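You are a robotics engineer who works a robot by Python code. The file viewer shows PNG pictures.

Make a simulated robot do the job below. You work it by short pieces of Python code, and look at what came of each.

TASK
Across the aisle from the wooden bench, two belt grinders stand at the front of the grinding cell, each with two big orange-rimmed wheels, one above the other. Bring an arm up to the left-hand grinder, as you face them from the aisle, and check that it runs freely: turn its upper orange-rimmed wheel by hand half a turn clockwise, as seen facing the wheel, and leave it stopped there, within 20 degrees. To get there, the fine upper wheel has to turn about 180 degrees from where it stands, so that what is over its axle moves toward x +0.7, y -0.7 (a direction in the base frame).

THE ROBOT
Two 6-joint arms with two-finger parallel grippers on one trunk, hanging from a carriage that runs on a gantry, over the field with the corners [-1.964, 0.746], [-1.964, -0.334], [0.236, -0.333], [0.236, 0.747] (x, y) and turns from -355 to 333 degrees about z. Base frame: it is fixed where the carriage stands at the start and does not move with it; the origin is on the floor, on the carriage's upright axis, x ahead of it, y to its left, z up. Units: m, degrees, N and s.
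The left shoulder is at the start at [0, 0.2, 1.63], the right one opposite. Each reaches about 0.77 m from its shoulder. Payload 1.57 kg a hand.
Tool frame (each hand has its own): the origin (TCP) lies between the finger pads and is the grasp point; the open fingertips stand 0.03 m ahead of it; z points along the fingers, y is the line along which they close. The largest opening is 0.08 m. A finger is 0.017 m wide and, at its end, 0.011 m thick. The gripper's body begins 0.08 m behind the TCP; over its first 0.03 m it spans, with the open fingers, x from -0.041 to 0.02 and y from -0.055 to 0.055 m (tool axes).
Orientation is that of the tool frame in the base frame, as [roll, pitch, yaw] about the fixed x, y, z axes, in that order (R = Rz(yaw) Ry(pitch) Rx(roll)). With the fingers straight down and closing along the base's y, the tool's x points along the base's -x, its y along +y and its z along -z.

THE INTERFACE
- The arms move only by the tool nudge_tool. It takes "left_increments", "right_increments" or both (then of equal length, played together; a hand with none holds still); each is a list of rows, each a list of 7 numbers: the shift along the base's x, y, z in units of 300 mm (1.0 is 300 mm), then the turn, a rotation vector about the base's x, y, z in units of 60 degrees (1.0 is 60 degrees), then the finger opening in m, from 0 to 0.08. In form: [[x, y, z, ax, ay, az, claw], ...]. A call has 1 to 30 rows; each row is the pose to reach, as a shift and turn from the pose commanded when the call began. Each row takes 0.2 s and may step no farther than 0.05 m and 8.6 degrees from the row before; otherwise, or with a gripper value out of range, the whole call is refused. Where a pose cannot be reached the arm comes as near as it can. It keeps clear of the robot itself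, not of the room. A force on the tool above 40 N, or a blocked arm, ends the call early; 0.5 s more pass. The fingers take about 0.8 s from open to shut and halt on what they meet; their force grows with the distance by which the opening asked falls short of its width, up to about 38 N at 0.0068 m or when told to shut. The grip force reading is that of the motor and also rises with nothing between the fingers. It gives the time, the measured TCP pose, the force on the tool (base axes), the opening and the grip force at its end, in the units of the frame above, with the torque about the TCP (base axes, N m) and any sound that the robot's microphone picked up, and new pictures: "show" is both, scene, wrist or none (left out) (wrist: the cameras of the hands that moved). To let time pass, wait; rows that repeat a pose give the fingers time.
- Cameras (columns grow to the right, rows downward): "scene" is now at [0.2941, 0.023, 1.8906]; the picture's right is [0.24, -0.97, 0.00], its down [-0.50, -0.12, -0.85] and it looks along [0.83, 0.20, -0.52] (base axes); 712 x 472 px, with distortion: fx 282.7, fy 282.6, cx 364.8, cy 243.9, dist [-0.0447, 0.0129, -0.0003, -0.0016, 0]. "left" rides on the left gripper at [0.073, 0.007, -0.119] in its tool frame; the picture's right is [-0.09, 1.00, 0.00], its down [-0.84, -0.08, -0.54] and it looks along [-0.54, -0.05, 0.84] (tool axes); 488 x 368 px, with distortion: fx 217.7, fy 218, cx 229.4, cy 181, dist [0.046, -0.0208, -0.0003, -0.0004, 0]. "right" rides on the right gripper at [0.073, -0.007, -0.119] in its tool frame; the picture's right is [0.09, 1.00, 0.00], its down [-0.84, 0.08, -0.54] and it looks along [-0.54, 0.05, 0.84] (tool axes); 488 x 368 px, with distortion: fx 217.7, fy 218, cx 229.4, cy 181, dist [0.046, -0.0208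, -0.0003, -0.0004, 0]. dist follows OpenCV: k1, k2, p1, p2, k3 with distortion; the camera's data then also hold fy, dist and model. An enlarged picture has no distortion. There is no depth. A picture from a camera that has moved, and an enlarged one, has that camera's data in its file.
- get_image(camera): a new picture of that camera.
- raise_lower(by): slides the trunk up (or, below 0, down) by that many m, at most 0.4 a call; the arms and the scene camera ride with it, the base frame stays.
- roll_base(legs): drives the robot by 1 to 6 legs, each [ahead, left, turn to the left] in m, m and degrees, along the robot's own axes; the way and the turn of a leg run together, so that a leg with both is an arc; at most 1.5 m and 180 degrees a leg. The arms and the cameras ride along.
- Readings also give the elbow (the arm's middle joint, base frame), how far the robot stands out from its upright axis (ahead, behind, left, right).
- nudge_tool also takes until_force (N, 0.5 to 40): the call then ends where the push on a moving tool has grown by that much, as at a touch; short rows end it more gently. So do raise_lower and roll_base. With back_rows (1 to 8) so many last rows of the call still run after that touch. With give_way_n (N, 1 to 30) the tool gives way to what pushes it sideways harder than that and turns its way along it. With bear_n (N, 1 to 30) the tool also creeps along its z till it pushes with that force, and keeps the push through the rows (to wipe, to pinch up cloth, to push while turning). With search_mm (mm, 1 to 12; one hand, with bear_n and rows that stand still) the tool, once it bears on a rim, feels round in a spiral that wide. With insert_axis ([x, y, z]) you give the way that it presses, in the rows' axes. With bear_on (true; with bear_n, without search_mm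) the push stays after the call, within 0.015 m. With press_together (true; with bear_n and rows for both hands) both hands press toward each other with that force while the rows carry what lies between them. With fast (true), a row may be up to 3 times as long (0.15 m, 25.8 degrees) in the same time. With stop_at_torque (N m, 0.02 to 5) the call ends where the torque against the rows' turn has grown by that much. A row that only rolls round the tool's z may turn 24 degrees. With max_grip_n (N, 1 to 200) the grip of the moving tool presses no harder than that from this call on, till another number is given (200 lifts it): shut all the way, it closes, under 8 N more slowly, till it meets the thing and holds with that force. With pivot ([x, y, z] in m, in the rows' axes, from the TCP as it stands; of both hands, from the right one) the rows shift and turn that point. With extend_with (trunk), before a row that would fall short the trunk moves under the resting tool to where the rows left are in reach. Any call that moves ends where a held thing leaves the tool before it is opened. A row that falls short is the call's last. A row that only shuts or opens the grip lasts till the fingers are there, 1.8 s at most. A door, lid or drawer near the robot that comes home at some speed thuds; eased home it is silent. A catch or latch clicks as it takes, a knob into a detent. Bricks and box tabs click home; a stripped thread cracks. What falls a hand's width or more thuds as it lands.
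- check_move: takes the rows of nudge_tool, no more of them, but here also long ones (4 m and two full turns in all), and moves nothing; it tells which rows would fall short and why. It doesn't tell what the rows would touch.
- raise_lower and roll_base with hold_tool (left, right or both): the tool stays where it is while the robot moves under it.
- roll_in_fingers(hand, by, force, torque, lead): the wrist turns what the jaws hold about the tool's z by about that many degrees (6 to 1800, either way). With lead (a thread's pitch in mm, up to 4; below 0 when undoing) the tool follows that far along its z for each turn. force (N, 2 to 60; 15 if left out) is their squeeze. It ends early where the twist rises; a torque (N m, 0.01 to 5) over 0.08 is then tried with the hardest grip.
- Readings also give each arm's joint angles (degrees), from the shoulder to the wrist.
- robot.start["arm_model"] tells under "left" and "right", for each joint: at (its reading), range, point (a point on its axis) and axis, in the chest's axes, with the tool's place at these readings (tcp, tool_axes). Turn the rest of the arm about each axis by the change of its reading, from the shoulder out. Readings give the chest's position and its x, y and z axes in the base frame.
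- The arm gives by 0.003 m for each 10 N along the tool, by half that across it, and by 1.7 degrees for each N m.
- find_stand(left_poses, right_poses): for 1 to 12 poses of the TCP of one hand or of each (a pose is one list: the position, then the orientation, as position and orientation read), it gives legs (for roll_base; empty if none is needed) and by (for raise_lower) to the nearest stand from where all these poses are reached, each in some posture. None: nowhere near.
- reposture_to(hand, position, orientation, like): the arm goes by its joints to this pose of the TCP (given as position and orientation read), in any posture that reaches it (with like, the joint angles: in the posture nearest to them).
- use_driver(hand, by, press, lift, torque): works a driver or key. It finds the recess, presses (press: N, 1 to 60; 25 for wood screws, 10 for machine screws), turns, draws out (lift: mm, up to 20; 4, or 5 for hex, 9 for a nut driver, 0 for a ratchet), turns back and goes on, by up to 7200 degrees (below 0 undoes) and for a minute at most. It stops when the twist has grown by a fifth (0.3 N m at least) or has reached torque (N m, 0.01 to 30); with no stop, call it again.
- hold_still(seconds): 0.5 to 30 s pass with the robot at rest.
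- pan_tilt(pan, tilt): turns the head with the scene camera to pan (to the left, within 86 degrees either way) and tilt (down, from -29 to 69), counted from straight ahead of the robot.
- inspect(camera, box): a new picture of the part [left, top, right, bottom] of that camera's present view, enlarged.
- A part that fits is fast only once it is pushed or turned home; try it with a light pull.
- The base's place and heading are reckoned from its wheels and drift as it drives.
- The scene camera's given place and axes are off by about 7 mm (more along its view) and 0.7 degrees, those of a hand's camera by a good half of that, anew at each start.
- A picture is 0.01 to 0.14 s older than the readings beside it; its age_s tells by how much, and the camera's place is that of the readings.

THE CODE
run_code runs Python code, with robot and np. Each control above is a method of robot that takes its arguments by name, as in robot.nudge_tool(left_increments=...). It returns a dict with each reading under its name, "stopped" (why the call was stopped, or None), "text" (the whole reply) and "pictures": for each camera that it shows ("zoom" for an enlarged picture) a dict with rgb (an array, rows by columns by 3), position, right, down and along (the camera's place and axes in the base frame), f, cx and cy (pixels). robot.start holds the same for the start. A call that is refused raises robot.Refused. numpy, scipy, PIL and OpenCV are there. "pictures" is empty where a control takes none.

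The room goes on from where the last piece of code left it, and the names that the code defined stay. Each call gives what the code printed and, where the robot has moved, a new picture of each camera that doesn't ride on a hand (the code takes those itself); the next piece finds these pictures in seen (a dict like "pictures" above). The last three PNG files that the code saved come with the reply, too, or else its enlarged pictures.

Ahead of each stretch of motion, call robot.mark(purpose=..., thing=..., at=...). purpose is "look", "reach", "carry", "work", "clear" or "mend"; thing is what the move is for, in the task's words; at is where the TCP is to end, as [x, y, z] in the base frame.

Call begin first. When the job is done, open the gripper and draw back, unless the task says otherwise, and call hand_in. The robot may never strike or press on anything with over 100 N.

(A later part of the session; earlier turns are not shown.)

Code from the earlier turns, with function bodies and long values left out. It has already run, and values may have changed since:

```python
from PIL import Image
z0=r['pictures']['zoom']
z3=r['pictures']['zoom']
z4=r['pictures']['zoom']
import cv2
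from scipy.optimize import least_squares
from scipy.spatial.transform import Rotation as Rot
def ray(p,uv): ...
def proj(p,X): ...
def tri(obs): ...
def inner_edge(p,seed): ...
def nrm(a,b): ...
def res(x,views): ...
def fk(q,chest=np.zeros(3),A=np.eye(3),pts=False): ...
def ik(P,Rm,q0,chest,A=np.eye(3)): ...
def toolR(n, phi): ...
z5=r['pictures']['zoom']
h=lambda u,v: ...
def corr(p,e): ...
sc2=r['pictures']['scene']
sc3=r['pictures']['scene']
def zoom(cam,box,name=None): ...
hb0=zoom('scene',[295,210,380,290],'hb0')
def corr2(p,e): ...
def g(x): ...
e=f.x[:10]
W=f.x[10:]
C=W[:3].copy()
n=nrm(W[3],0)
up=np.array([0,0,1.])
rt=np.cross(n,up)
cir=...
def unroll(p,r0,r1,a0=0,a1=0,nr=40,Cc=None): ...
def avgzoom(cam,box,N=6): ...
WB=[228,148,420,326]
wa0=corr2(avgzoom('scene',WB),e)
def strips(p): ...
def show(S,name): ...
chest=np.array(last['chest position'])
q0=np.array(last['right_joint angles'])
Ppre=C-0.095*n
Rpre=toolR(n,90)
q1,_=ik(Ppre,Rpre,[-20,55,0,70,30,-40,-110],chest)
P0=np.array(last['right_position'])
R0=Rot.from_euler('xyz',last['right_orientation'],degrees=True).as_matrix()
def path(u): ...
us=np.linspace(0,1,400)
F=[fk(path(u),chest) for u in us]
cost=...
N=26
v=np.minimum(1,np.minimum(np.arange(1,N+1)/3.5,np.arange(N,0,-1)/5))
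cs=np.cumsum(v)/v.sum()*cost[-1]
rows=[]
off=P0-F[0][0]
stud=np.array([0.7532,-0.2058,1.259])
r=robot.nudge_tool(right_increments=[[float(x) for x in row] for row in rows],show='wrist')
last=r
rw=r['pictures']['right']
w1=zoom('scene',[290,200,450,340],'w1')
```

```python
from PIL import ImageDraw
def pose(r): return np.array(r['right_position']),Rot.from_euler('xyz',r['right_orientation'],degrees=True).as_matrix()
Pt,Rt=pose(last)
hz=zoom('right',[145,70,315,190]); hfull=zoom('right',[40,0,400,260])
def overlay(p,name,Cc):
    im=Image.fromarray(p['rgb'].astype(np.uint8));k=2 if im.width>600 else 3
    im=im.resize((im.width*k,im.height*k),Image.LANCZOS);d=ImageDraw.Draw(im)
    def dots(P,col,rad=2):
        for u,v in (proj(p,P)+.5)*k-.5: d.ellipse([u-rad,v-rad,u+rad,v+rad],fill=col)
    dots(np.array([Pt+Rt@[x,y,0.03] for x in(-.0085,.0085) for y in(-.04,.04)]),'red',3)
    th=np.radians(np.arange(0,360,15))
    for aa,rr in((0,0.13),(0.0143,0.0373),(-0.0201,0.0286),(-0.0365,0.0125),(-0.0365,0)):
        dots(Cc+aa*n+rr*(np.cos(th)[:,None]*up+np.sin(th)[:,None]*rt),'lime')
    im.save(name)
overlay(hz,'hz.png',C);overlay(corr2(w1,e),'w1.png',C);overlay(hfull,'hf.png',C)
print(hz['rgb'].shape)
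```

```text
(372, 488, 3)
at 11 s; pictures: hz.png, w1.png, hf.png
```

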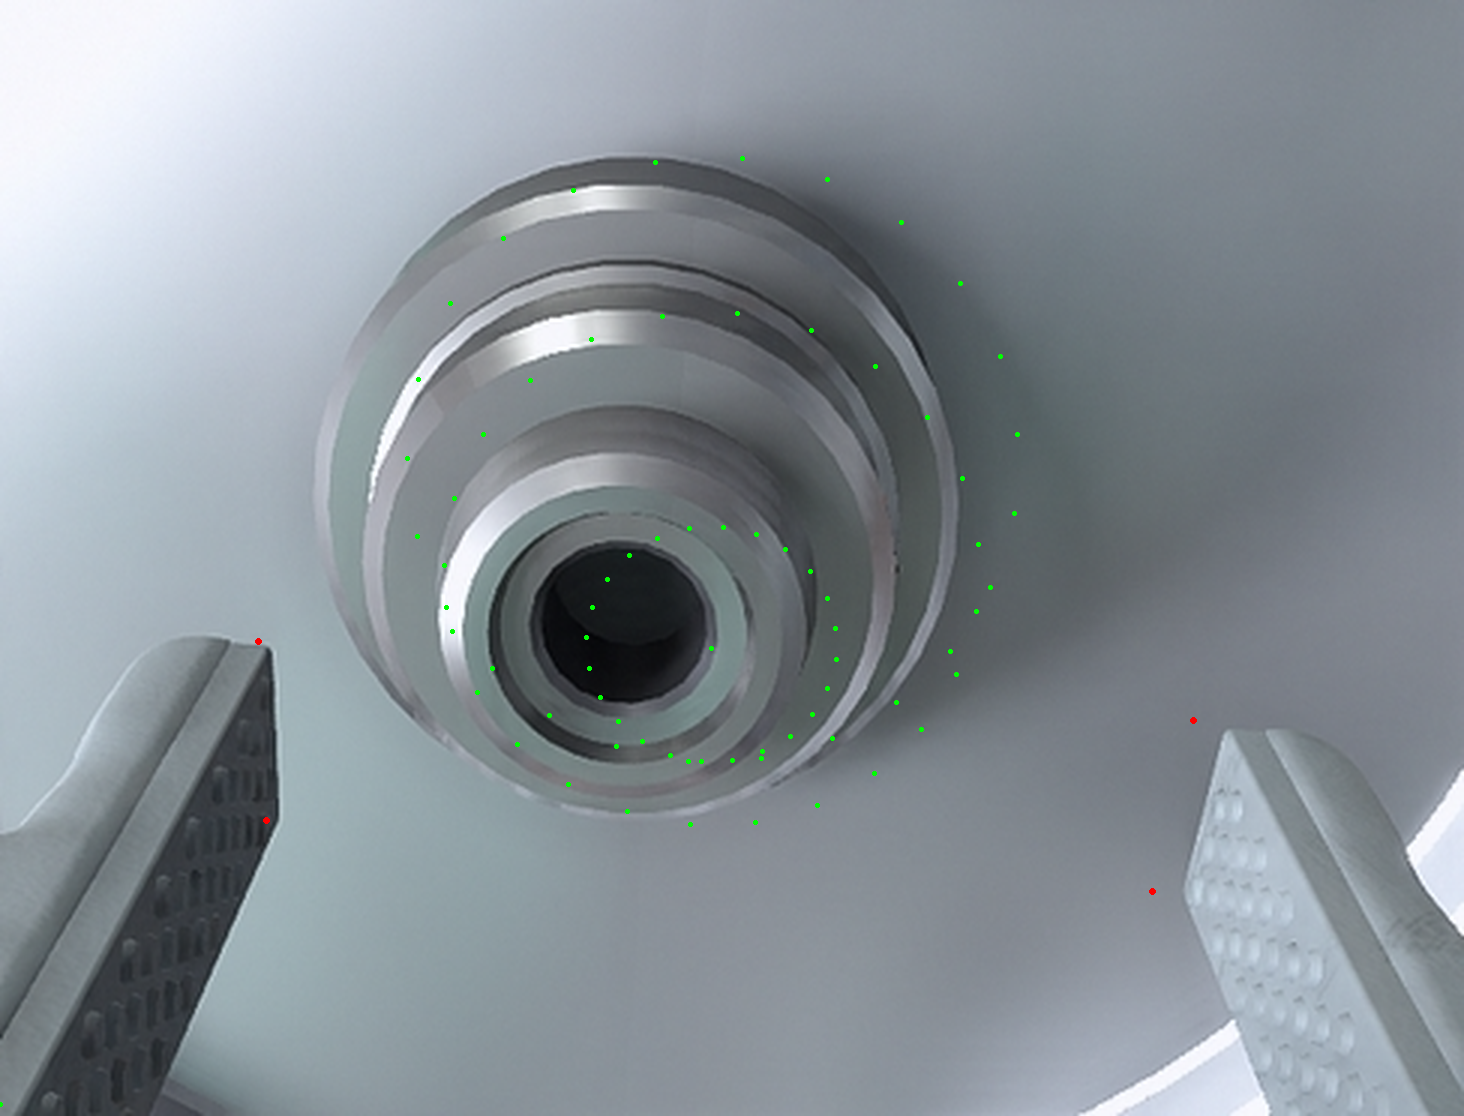

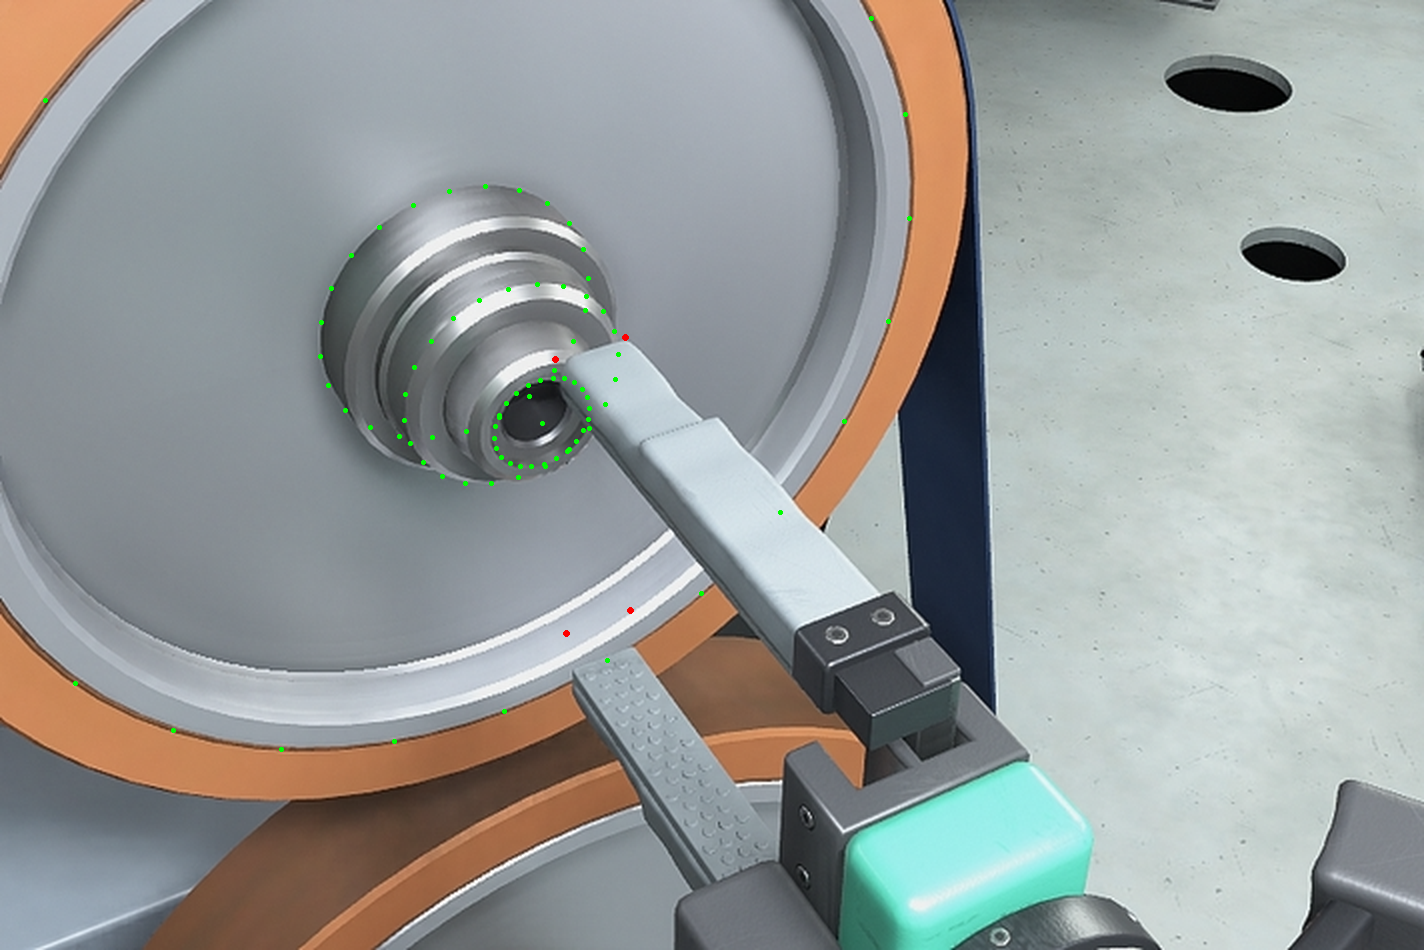

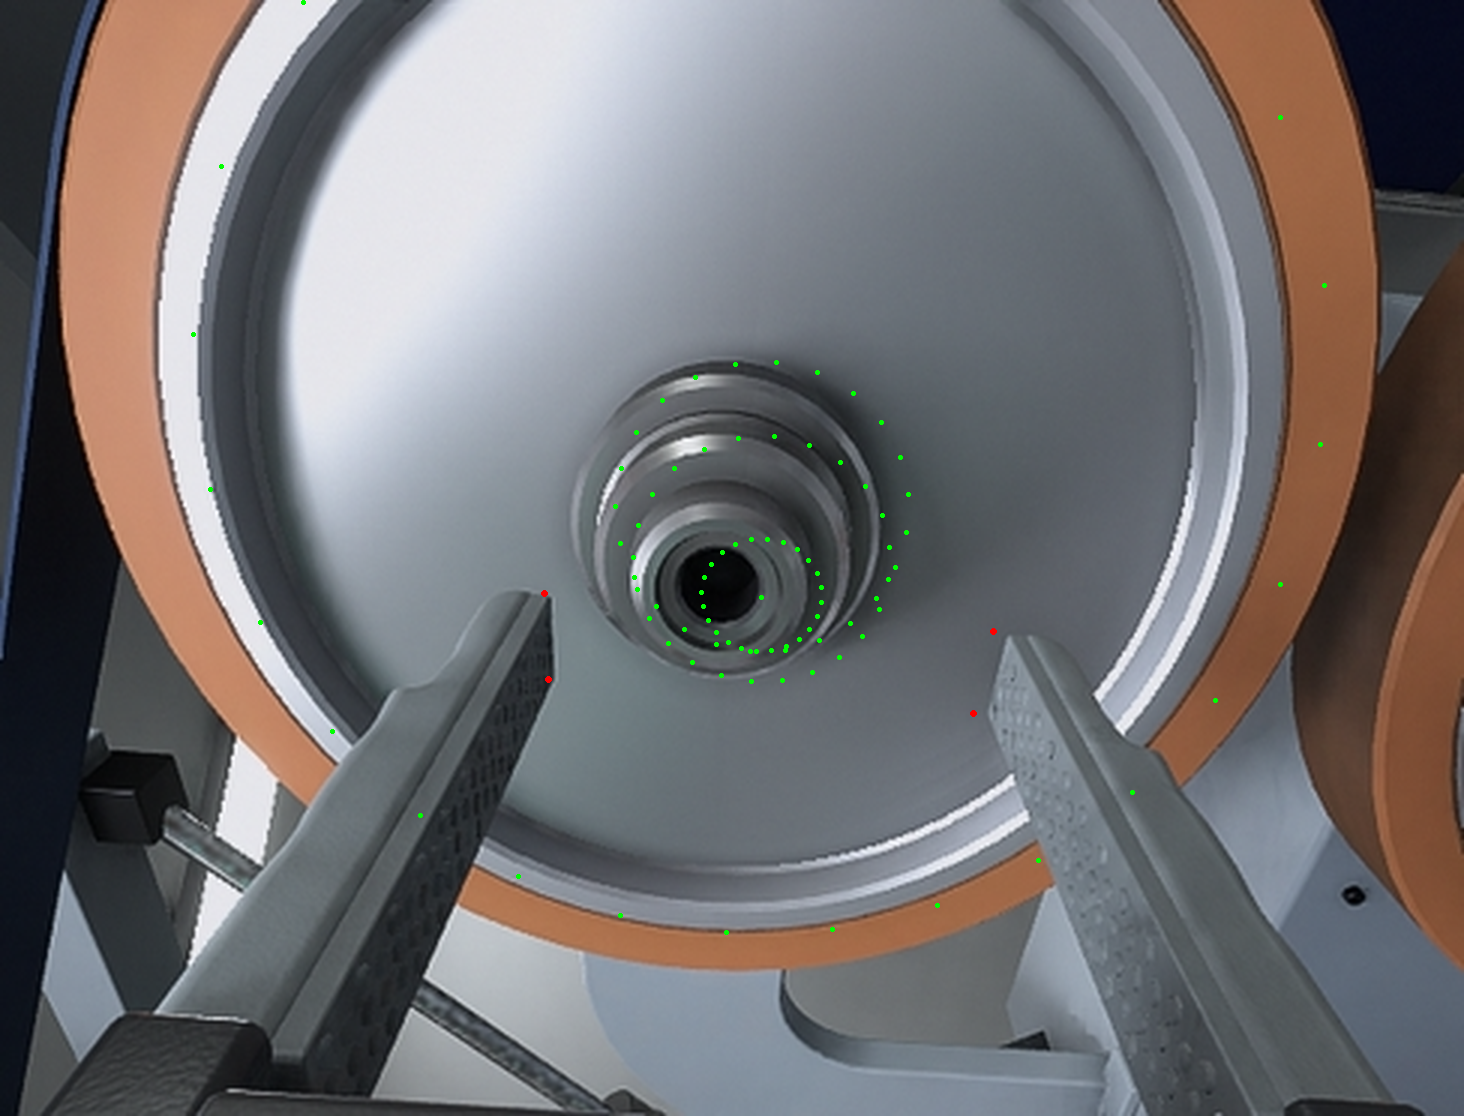

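```python
h3=lambda u,v:((u+.5)/3-.5,(v+.5)/3-.5)
def hcorr(p,eh,dP,dR):
    B=np.stack([p['right'],p['down'],p['along']],1);B2=B@Rot.from_rotvec(eh[:3]).as_matrix();pos=p['position']+B@eh[3:]
    D=Rot.from_rotvec(dR).as_matrix();q=dict(p);q['right'],q['down'],q['along']=(D@B2).T;q['position']=Pt+dP+D@(pos-Pt);return q
rimpts=[(157,330),(165,225),(205,100),(264,3),(168,460),(215,610),(300,735),(560,895),(720,930),(850,915),(1000,842),(1160,690),(1245,540),(1288,360),(1268,200),(1165,5)]
def circ_res(p,pts,aa,rr):
    d=ray(p,pts);c=C+aa*n;t=((c-p['position'])@n)/(d@n);return np.linalg.norm(p['position']+t[:,None]*d-c,axis=1)-rr
def g(x):
    eh,dP,dR,hw,hg,zt,rtip=x[:6],x[6:9],x[9:12],x[12],x[13],x[14],x[15]
    D=Rot.from_rotvec(dR).as_matrix();T=lambda v:Pt+dP+np.array(v)@(D@Rt).T
    a=hcorr(hz,eh,dP,dR);b=hcorr(hfull,eh,dP,dR)
    o=[eh[:3]/np.radians(.4),eh[3:]/0.003,dR/np.radians(1.),[(hw-.008)/.0007,(hg-.04)/.0005,(zt-.03)/.001]]
    o.append((proj(a,T([[-hw,-hg,zt],[hw,-hg,zt],[-hw,hg,zt],[hw,hg,zt]]))-[h3(269,648),h3(279,822),h3(1227,730),h3(1184,895)]).ravel()/1.2)
    o.append((proj(corr2(w1,e),T([[-hw,hg,zt],[hw,hg,zt]]))-[h(574,671),h(636,649)]).ravel()/1.)
    o.append((proj(corr2(w1,e),T([[0,-hg-.0105,zt-.001]]))-[h(596,349)]).ravel()/[1.5,3])
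    o.append(circ_res(b,[h3(*u) for u in rimpts],0,0.130)/0.0008)
    o.append(circ_res(a,[h3(*u) for u in[(489,635),(620,512),(752,640),(620,762)]],-0.0365,rtip)/0.0003)
    o.append(circ_res(a,[h3(*u) for u in[(363,560),(630,310),(894,570),(640,818)]],-0.0201,0.0286)/0.0004)
    o.append(circ_res(a,[h3(*u) for u in[(314,480),(630,185),(958,510)]],-0.0022,0.0371)/0.0004)
    return np.concatenate(o)
f=least_squares(g,np.r_[np.zeros(12),.008,.04,.03,.0128],x_scale=.001);x=f.x
print(np.degrees(x[:3]),x[3:6]);print('dP rt,up,n',x[6:9]@rt,x[8],x[6:9]@n,'dR rt,up,n',np.degrees([x[9:12]@rt,x[11],x[9:12]@n]),x[12:]);print(np.round(f.fun,1))
cov=np.linalg.inv(f.jac.T@f.jac);print(np.sqrt(np.diag(cov))[6:12])
D=Rot.from_rotvec(x[9:12]).as_matrix();dP=x[6:9]
tipmid=Pt+dP+D@Rt@[0,0,.03];print('tip mid rel (rt,up,n)',[(tipmid-C)@v for v in(rt,up,n)],'tool z',[np.degrees((D@Rt)[:,2]@v) for v in(rt,up)])
```

```text
[0.6663 0.1659 0.0399] [-0.0024  0.0017 -0.0004]
dP rt,up,n 0.0015411844840844 -0.009869551476471854 -0.001996473199331595 dR rt,up,n [-0.769   1.2155  0.4229] [-0.0045  0.041   0.0301  0.0134]
[  1.7   0.4   0.1  -0.8   0.6  -0.1  -0.2   0.8   1.2 -17.9   2.    0.1   1.2  10.9  -0.6 -10.9  -3.4   9.9   2.2 -10.7  24.3  -8.  -23.3   9.6
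   1.6  -0.3  -1.8  -1.2  -1.4  -1.9  -1.1   1.2   1.8  -2.1   2.5   1.6  -4.6  -5.3  -1.6   2.7   2.6   0.6   1.    0.5  -1.8   0.2  -0.1  -0.3
   0.2   0.7  -1.   -0.6   1.5]
[0.0008 0.0008 0.0004 0.0059 0.0072 0.0066]
tip mid rel (rt,up,n) [np.float64(0.0010682157555846512), np.float64(-0.011355972978046802), np.float64(-0.06616607557253128)] tool z [np.float64(-1.4436879259925417), np.float64(-0.8626863406235757)]
at 11 s; pictures: none, as the robot has not moved
```

```python
def g(x):
    eh,dP,dR,hw,hg,zt,rtip,atip=x[:6],x[6:9],x[9:12],x[12],x[13],x[14],x[15],x[16]
    D=Rot.from_rotvec(dR).as_matrix();T=lambda v:Pt+dP+np.array(v)@(D@Rt).T
    a=hcorr(hz,eh,dP,dR);b=hcorr(hfull,eh,dP,dR)
    o=[eh[:3]/np.radians(.4),eh[3:]/0.003,dR/np.radians(.7),[(hw-.008)/.0007,(hg-.04)/.0005,(zt-.03)/.001,(atip+.0365)/.001]]
    o.append((proj(a,T([[hw,-hg,zt],[-hw,-hg,zt],[hw,hg,zt],[-hw,hg,zt]]))-[h3(269,648),h3(279,822),h3(1227,730),h3(1184,895)]).ravel()/1.2)
    o.append((proj(corr2(w1,e),T([[-hw,hg,zt],[hw,hg,zt]]))-[h(574,671),h(636,649)]).ravel()/1.)
    o.append((proj(corr2(w1,e),T([[0,-hg-.0105,zt-.001]]))-[h(596,349)]).ravel()/[1.5,3])
    o.append(circ_res(b,[h3(*u) for u in rimpts],0,0.130)/0.0008)
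    o.append(circ_res(a,[h3(*u) for u in[(489,635),(620,512),(752,640),(620,762)]],atip,rtip)/0.0003)
    o.append(circ_res(a,[h3(*u) for u in[(363,560),(630,310),(894,570),(640,818)]],-0.0201,0.0286)/0.0004)
    o.append(circ_res(a,[h3(*u) for u in[(314,480),(630,185),(958,510)]],-0.0022,0.0371)/0.0004)
    return np.concatenate(o)
f=least_squares(g,np.r_[np.zeros(12),.008,.04,.03,.0128,-.0365],x_scale=.001);x=f.x
print(np.degrees(x[:3]),x[3:6]);print('dP rt,up,n',x[6:9]@rt,x[8],x[6:9]@n,'dR rt,up,n',np.degrees([x[9:12]@rt,x[11],x[9:12]@n]),x[12:]);print(np.round(f.fun,1))
cov=np.linalg.inv(f.jac.T@f.jac);print(np.sqrt(np.diag(cov))[6:12])
D=Rot.from_rotvec(x[9:12]).as_matrix();dP=x[6:9].copy();eh=x[:6].copy()
tipmid=Pt+dP+D@Rt@[0,0,.03];print('tip mid rel (rt,up,n)',[(tipmid-C)@v for v in(rt,up,n)],'tool z',[np.degrees((D@Rt)[:,2]@v) for v in(rt,up)])
```

```text
[-0.1461  0.1545  0.0112] [-0.0024 -0.0007 -0.0016]
dP rt,up,n 0.000787445559898902 -0.009937740322576763 -0.0016243662505760201 dR rt,up,n [-0.7339  0.3683 -0.0949] [ 0.0083  0.0412  0.0301  0.0134 -0.0365]
[-0.4  0.4  0.  -0.8 -0.2 -0.5 -0.8  0.7  0.5  0.5  2.4  0.1  0.   0.8  0.2 -0.   0.1 -0.8 -0.3 -0.6 -0.3  0.4  1.1  0.   0.2  0.2 -0.3 -1.5 -1.
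 -1.1 -1.6 -0.9  1.4  2.  -2.   2.6  1.8 -4.5 -5.1 -1.3  3.   3.   0.9  1.   0.5 -1.7  0.2  0.  -0.1  0.3  0.7 -0.9 -0.4  1.7]
[0.0008 0.0008 0.0004 0.0056 0.0066 0.0062]
tip mid rel (rt,up,n) [np.float64(0.0007602252286590833), np.float64(-0.011409408178316038), np.float64(-0.06578582766371313)] tool z [np.float64(-0.5923711964019522), np.float64(-0.8345089526634797)]
at 11 s; pictures: none, as the robot has not moved
```

```python
rv=np.cross((D@Rt)[:,2],n)*0.8
Dc=Rot.from_rotvec(rv).as_matrix()
shift=(C-0.0078*n)-(Pt+dP+Dc@D@Rt@[0,0,.03])
ax=(shift@n)*n;lat=shift-ax;print(shift,lat,np.degrees(rv))
rows=[]
for ua,ul in zip([.1,.3,.53,.74,.9,.98,1],[.3,.7,.95,1,1,1,1]):
    rows.append([float(v) for v in[*((ax*ua+lat*ul)/.3),*(np.degrees(rv)*ul/60),0.08]])
robot.mark(purpose='reach',thing='hub of the upper orange-rimmed wheel',at=[float(v) for v in Pt+shift])
r=robot.nudge_tool(right_increments=rows,until_force=8);print(r['text']);last=r
Pt0,Rt0=Pt,Rt
Pt,Rt=pose(last);print(Pt-Pt0-shift)
hz2=zoom('right',[145,70,315,210]);w2=zoom('scene',[290,200,410,300])
def overlay2(p,name):
    im=Image.fromarray(p['rgb'].astype(np.uint8));k=2 if im.width>600 else 3
    im=im.resize((im.width*k,im.height*k),Image.LANCZOS);d=ImageDraw.Draw(im)
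    def dots(P,col,rad=2):
        for u,v in (proj(p,P)+.5)*k-.5: d.ellipse([u-rad,v-rad,u+rad,v+rad],fill=col)
    dots(np.array([Pt+dP+D@Rt@[x,y,0.03] for x in(-.0083,.0083) for y in(-.0412,.0412)]),'red',3)
    th=np.radians(np.arange(0,360,15))
    for aa,rr in((0,0.13),(-0.0022,0.0371),(-0.0201,0.0286),(-0.0365,0.0134),(-0.0365,0)):
        dots(C+aa*n+rr*(np.cos(th)[:,None]*up+np.sin(th)[:,None]*rt),'lime')
    im.save(name)
overlay2(hcorr(hz2,eh,dP,x[9:12]),'hz.png');overlay2(corr2(w2,e),'w2.png')
tipmid=Pt+dP+D@Rt@[0,0,.03];print('tip mid rel (rt,up,n)',[(tipmid-C)@v for v in(rt,up,n)],'tool z',[np.degrees((D@Rt)[:,2]@v) for v in(rt,up)])
```

```text
[0.0415 0.0405 0.0111] [-0.0007  0.0007  0.0111] [ 0.4576 -0.4861 -0.4739]
time: 14.4
left_position: [0.3607, -0.1205, 1.0]
left_orientation: [180.0, 28.7, -179.9]
left_ft_force: [-0.3, 0.3, -0.9]
left_wrist_torque: [0.01, 0.0, 0.04]
left_finger_gap: 0.0803
left_gripper_force: 0.1
left_joint angles: [0.0, -20.1, 0.0, 82.9, 0.0, -34.2, 0.0]
left_elbow: [0.0586, -0.1149, 1.3354]
right_position: [0.7585, -0.1658, 1.6194]
right_orientation: [-89.4, 0.2, -46.9]
right_ft_force: [0.8, 0.1, -0.6]
right_wrist_torque: [-0.04, 0.0, 0.0]
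right_finger_gap: 0.0798
right_gripper_force: 0.2
right_joint angles: [-23.3, 63.2, 0.0, 57.8, 35.3, -35.6, -119.5]
right_elbow: [0.3917, -0.4064, 1.5268]
right joints allow a turn about the tool's z of: [290.0, -50.0]
trunk travel left (down, up): [-0.63, 0.006]
robot x, y, heading: [0.1275, -0.3195, 0.1]
stands out: [0.656, 0.133, 0.263, 0.283]
chest position: [0.1314, -0.3195, 1.6296]
chest axes: [[1.0, 0.0, 0.0], [0.0, 1.0, 0.0], [0.0, 0.0, 1.0]]
head pan, tilt: [15.0, 35.0]
[-0.0008  0.0004  0.0012]
tip mid rel (rt,up,n) [np.float64(-0.0009082161519440489), np.float64(0.0012574320362146452), np.float64(-0.008111783805013616)] tool z [np.float64(-0.19164119774989208), np.float64(-0.13389575105381007)]
at 14 s; pictures: scene, hz.png, w2.png
```

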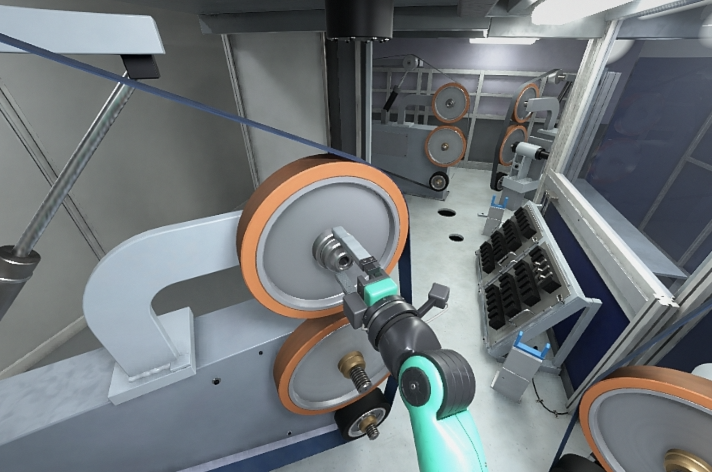

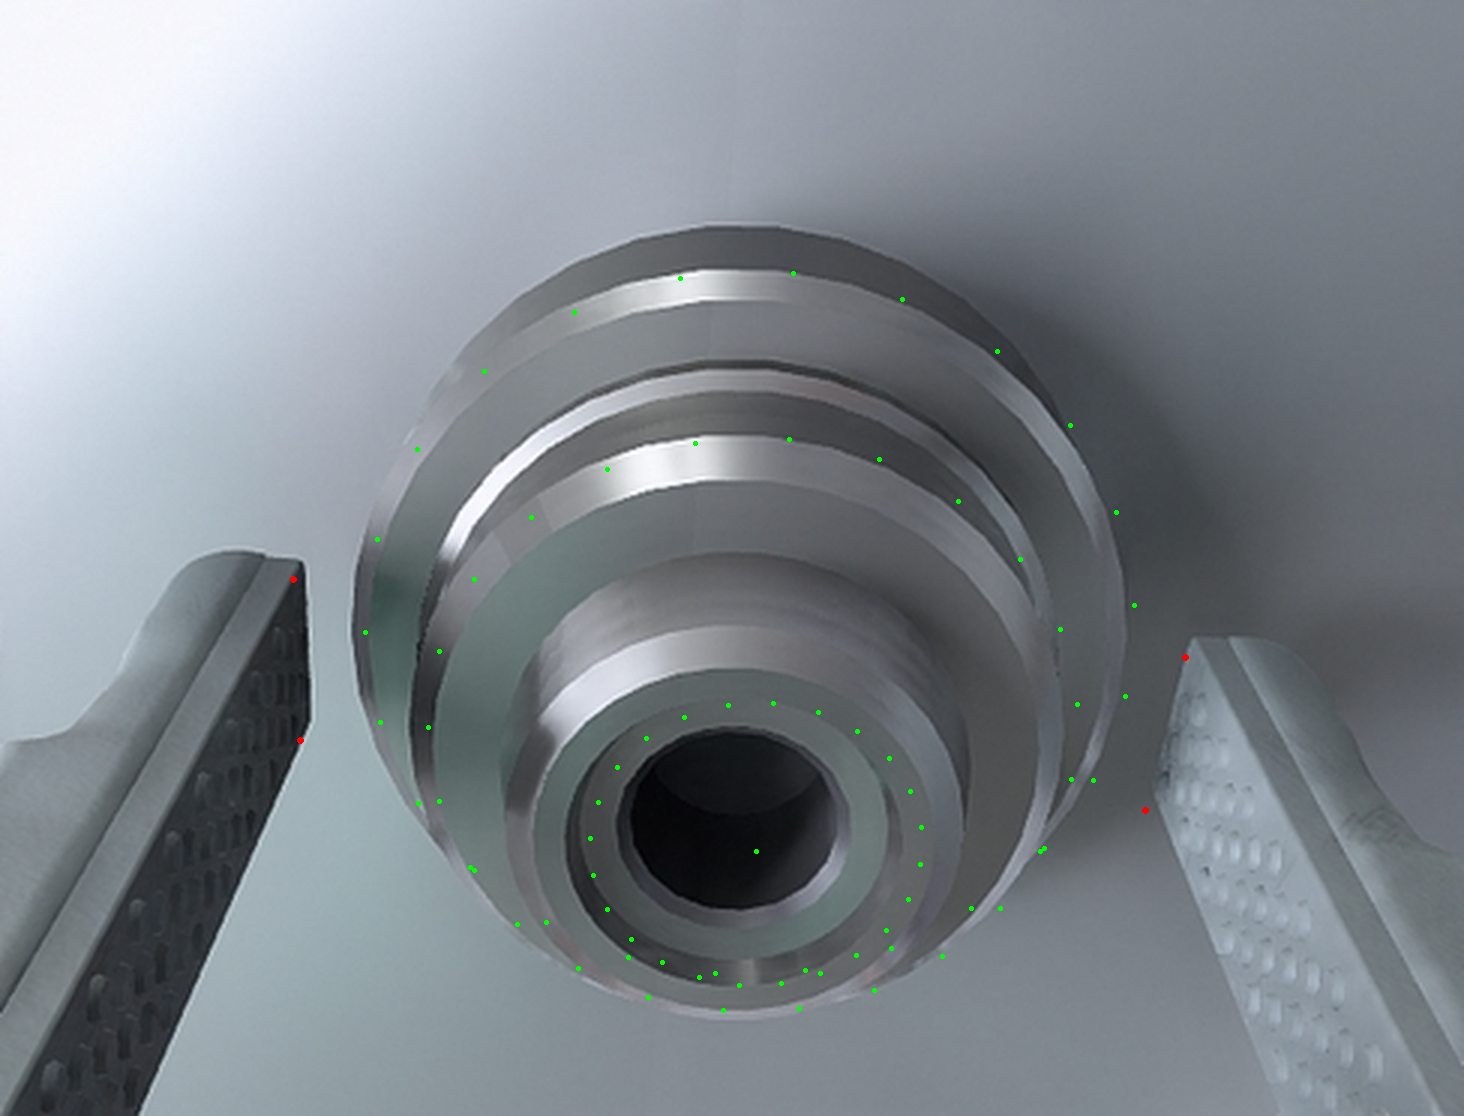

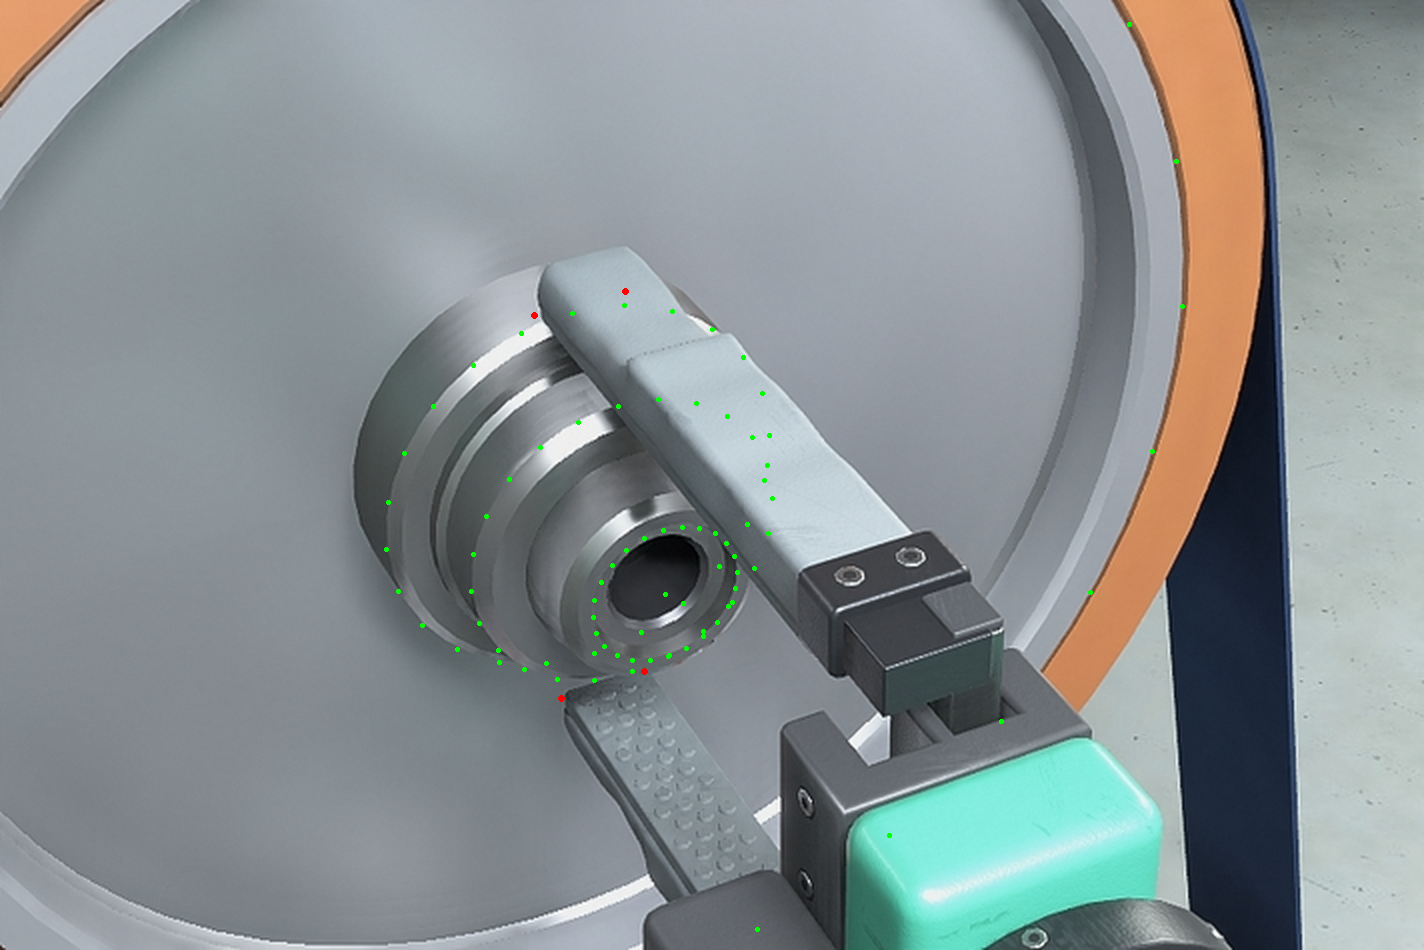

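```python
def brief(r):
    print(r['stopped'],{k:r[k] for k in('time','right_position','right_orientation','right_ft_force','right_wrist_torque','right_finger_gap','right_gripper_force','right_joint angles')})
    print('F rt,up,n',[round(float(np.array(r['right_ft_force'])@v),1) for v in(rt,up,n)],'Tn',np.array(r['right_wrist_torque'])@n)
    for l in r['text'].split('\n'):
        if 'sound' in l or 'heard' in l: print(l)
robot.mark(purpose='reach',thing='hub of the upper orange-rimmed wheel',at=[float(v) for v in Pt])
r=robot.nudge_tool(right_increments=[[0,0,0,0,0,0,0.0]]);brief(r);last=r
Pg,Rg=pose(r)
def feat(p):
    u=unroll(p,0.134,0.146,nr=24);ok=((u[...,0]-u[...,2])>55).all(0)&(u[...,0].min(0)>130)
    from scipy.ndimage import gaussian_filter as gf,minimum_filter1d
    ok=minimum_filter1d(ok.astype(float),13,mode='wrap');m=ok[None,:,None]*np.ones_like(u)
    L=np.log(u+1);sm=lambda s:gf(L*m,(2,s,0),mode=('nearest','wrap','nearest'))/(gf(m,(2,s,0),mode=('nearest','wrap','nearest'))+1e-6)
    F=(sm(1.5)-sm(10))*m;F=F-F.mean(2,keepdims=True)*0.7
    return np.clip(F,-.015,.015),m
def angle(pa,pb):
    (A,ma),(B,mb)=feat(pa),feat(pb);c=[]
    for k in range(720):
        A2,m=np.roll(A,k,1),np.roll(ma,k,1)*mb;c.append((A2*B).sum()/np.sqrt((A2**2*m).sum()*(B**2*m).sum()))
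    c=np.array(c);pk=[k for k in range(720) if c[k]>c[k-1] and c[k]>=c[(k+1)%720]]
    return [(k/2,round(float(c[k]),2)) for k in sorted(pk,key=lambda k:-c[k])[:4]]
wa1=corr2(avgzoom('scene',WB),e);print(angle(wa0,wa1),angle(wa0,corr2(z3,e)))
hz3=zoom('right',[145,70,315,210],'hz')
```

```text
None {'time': 15.5, 'right_position': [0.7581, -0.1662, 1.6201], 'right_orientation': [-89.3, 0.3, -47.1], 'right_ft_force': [-1.0, 0.3, 0.4], 'right_wrist_torque': [0.27, -0.4, 0.03], 'right_finger_gap': 0.057, 'right_gripper_force': 38.3, 'right_joint angles': [-23.3, 63.2, 0.0, 57.8, 35.1, -35.6, -119.4]}
F rt,up,n [-0.9, 0.4, -0.5] Tn -0.07762086418689904
[(0.0, 0.79), (52.5, 0.14), (308.5, 0.1), (245.0, 0.09)] [(0.0, 0.7), (262.5, 0.1), (51.5, 0.09), (199.0, 0.09)]
at 16 s; pictures: scene, hz.png
```

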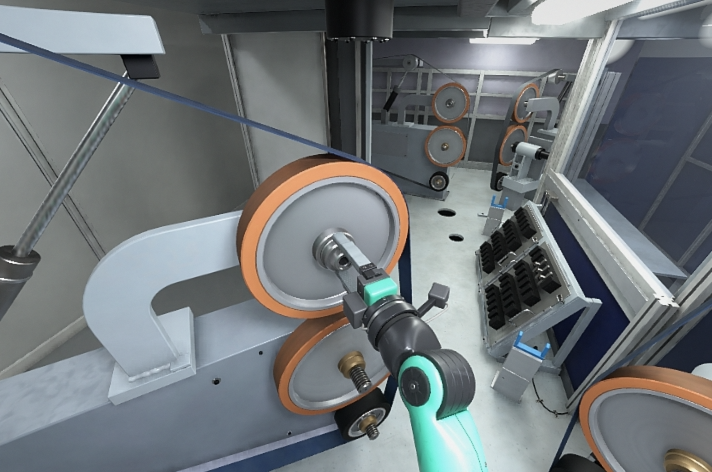

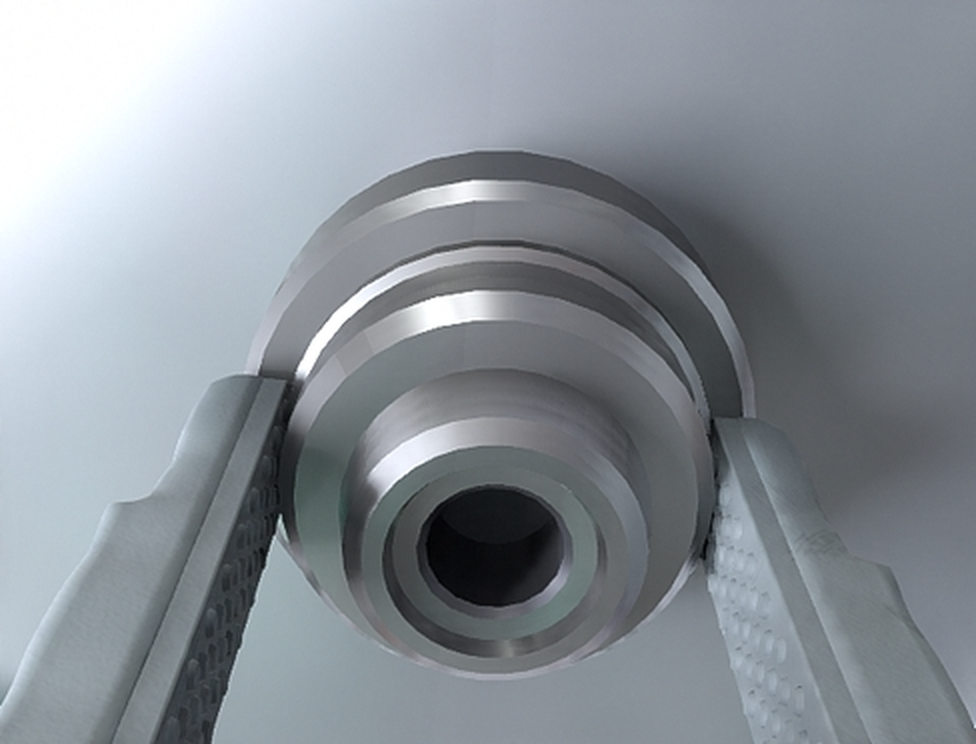

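```python
zc=(Dc@Rpre)[:,2];print(zc,Rg[:,2])
N=27;v=np.minimum(1,np.minimum(np.arange(1,N+1)/4,np.arange(N,0,-1)/6));ang=np.cumsum(v)/v.sum()*179.9;print(np.diff(ang).max())
rows=[[0,0,0,*[float(c) for c in zc*a/60],0.0] for a in ang]
chk=robot.check_move(right_increments=rows)['text'];print(chk)
if 'every row is in reach' in chk:
    robot.mark(purpose='work',thing='upper orange-rimmed wheel of the left-hand grinder',at=[float(v) for v in Pg])
    r=robot.nudge_tool(right_increments=rows,stop_at_torque=0.9);brief(r);last=r
    P2,R2=pose(r);print('hand turned',np.degrees(np.arctan2(R2[:,0]@Rg[:,1],R2[:,0]@Rg[:,0]))%360)
    wa2=corr2(avgzoom('scene',WB),e);print('wheel',angle(wa0,wa2))
    hz4=zoom('right',[145,70,315,210],'hz')
```

```text
[0.7337 0.6794 0.0117] [0.7325 0.6806 0.0122]
7.821739130434793
every row is in reach
None {'time': 21.2, 'right_position': [0.7589, -0.1652, 1.6193], 'right_orientation': [90.0, 0.0, 132.9], 'right_ft_force': [0.2, 3.2, 3.6], 'right_wrist_torque': [-0.62, 0.64, -0.04], 'right_finger_gap': 0.0564, 'right_gripper_force': 37.8, 'right_joint angles': [-23.4, 63.4, 0.0, 58.1, 34.0, -36.5, 61.5]}
F rt,up,n [-2.2, 3.6, 2.3] Tn -0.012684143055781503
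hand turned 179.7000223886927
wheel [(178.5, 0.63), (140.5, 0.1), (341.0, 0.09), (192.5, 0.09)]
at 21 s; pictures: scene, hz.png
```

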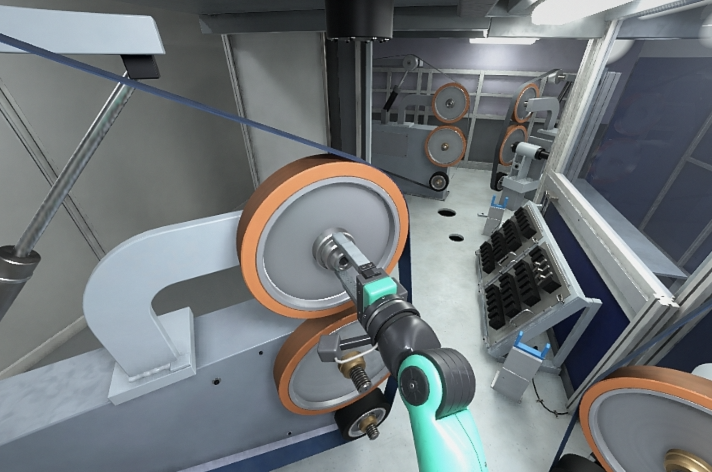

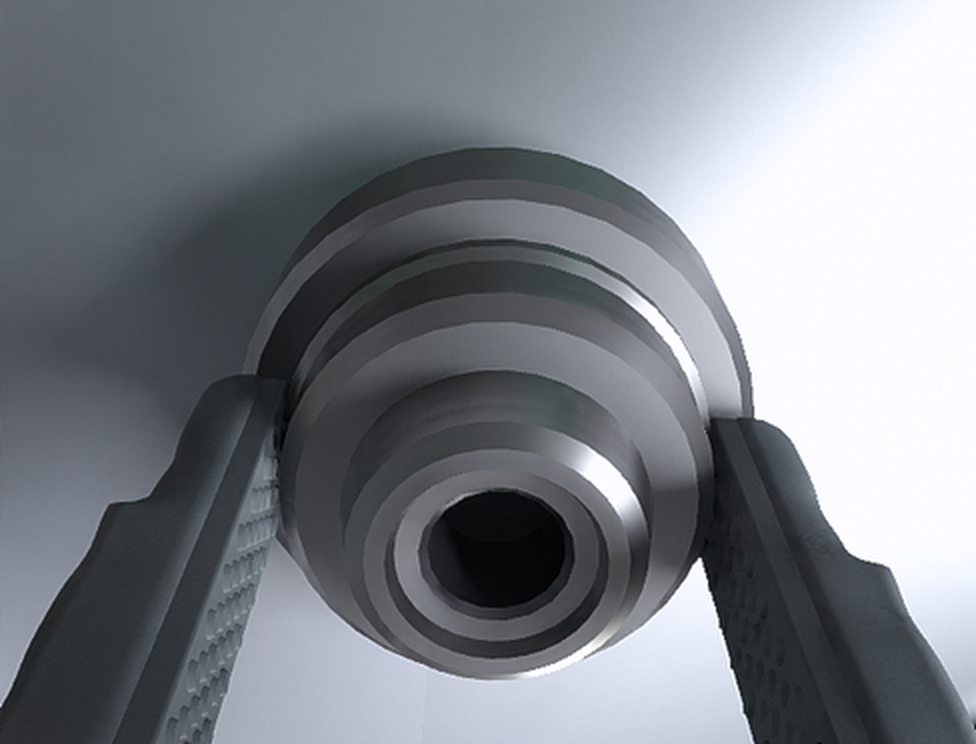

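```python
rows=[[0,0,0,0,0,0,0.08]]
for d,z in zip([.008,.025,.05,.078,.102,.12,.13],[0,0,0,-.008,-.024,-.04,-.05]):
    rows.append([*[float(c) for c in(-d*n+z*up)/.3],0,0,0,0.08])
chk=robot.check_move(right_increments=rows)['text'];print(chk)
if 'every row is in reach' in chk:
    robot.mark(purpose='clear',thing='upper orange-rimmed wheel of the left-hand grinder',at=[float(v) for v in P2-0.13*n-0.05*up])
    r=robot.nudge_tool(right_increments=rows);brief(r);last=r
    wa3=corr2(avgzoom('scene',WB),e);print('wheel',angle(wa0,wa3),angle(wa2,wa3))
```

```text
every row is in reach
None {'time': 24.5, 'right_position': [0.6633, -0.2555, 1.5694], 'right_orientation': [89.5, 0.3, 132.8], 'right_ft_force': [-0.2, 0.3, -0.2], 'right_wrist_torque': [-0.03, -0.04, 0.03], 'right_finger_gap': 0.0799, 'right_gripper_force': 0.1, 'right_joint angles': [-16.8, 36.5, 0.0, 103.8, 32.7, -54.5, 69.6]}
F rt,up,n [-0.4, -0.2, 0.1] Tn -0.04926218731243851
wheel [(178.5, 0.73), (192.0, 0.1), (163.5, 0.09), (359.0, 0.08)] [(0.0, 0.77), (37.0, 0.1), (325.0, 0.09), (62.0, 0.07)]
at 24 s; pictures: scene, 061_zoom.png, 062_zoom.png, 063_zoom.png
```

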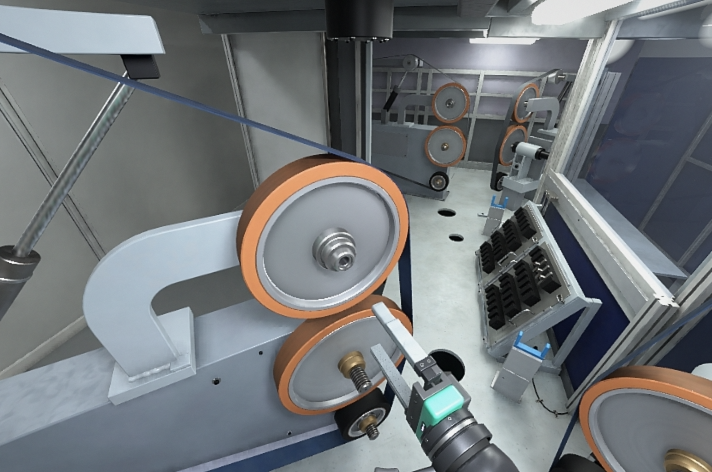

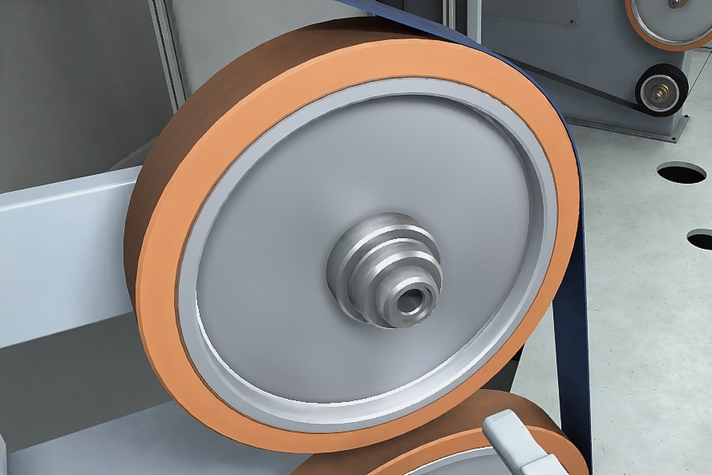

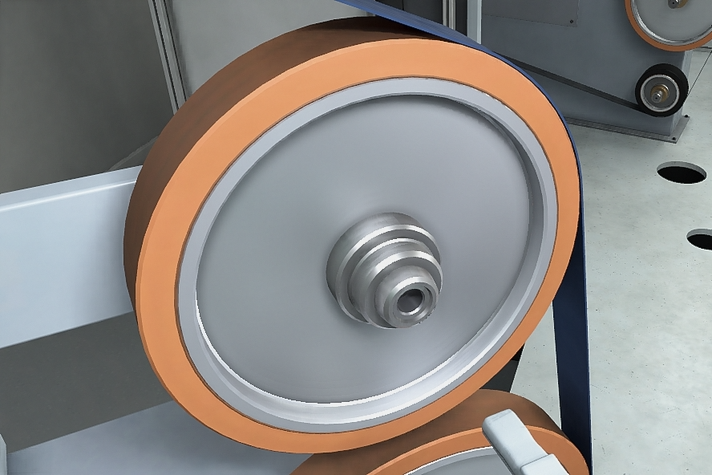

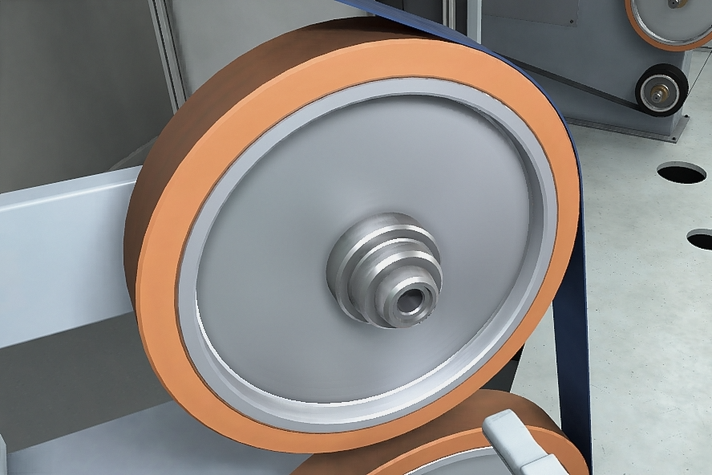

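Request:
hand_in()

```text
Handed in.
```

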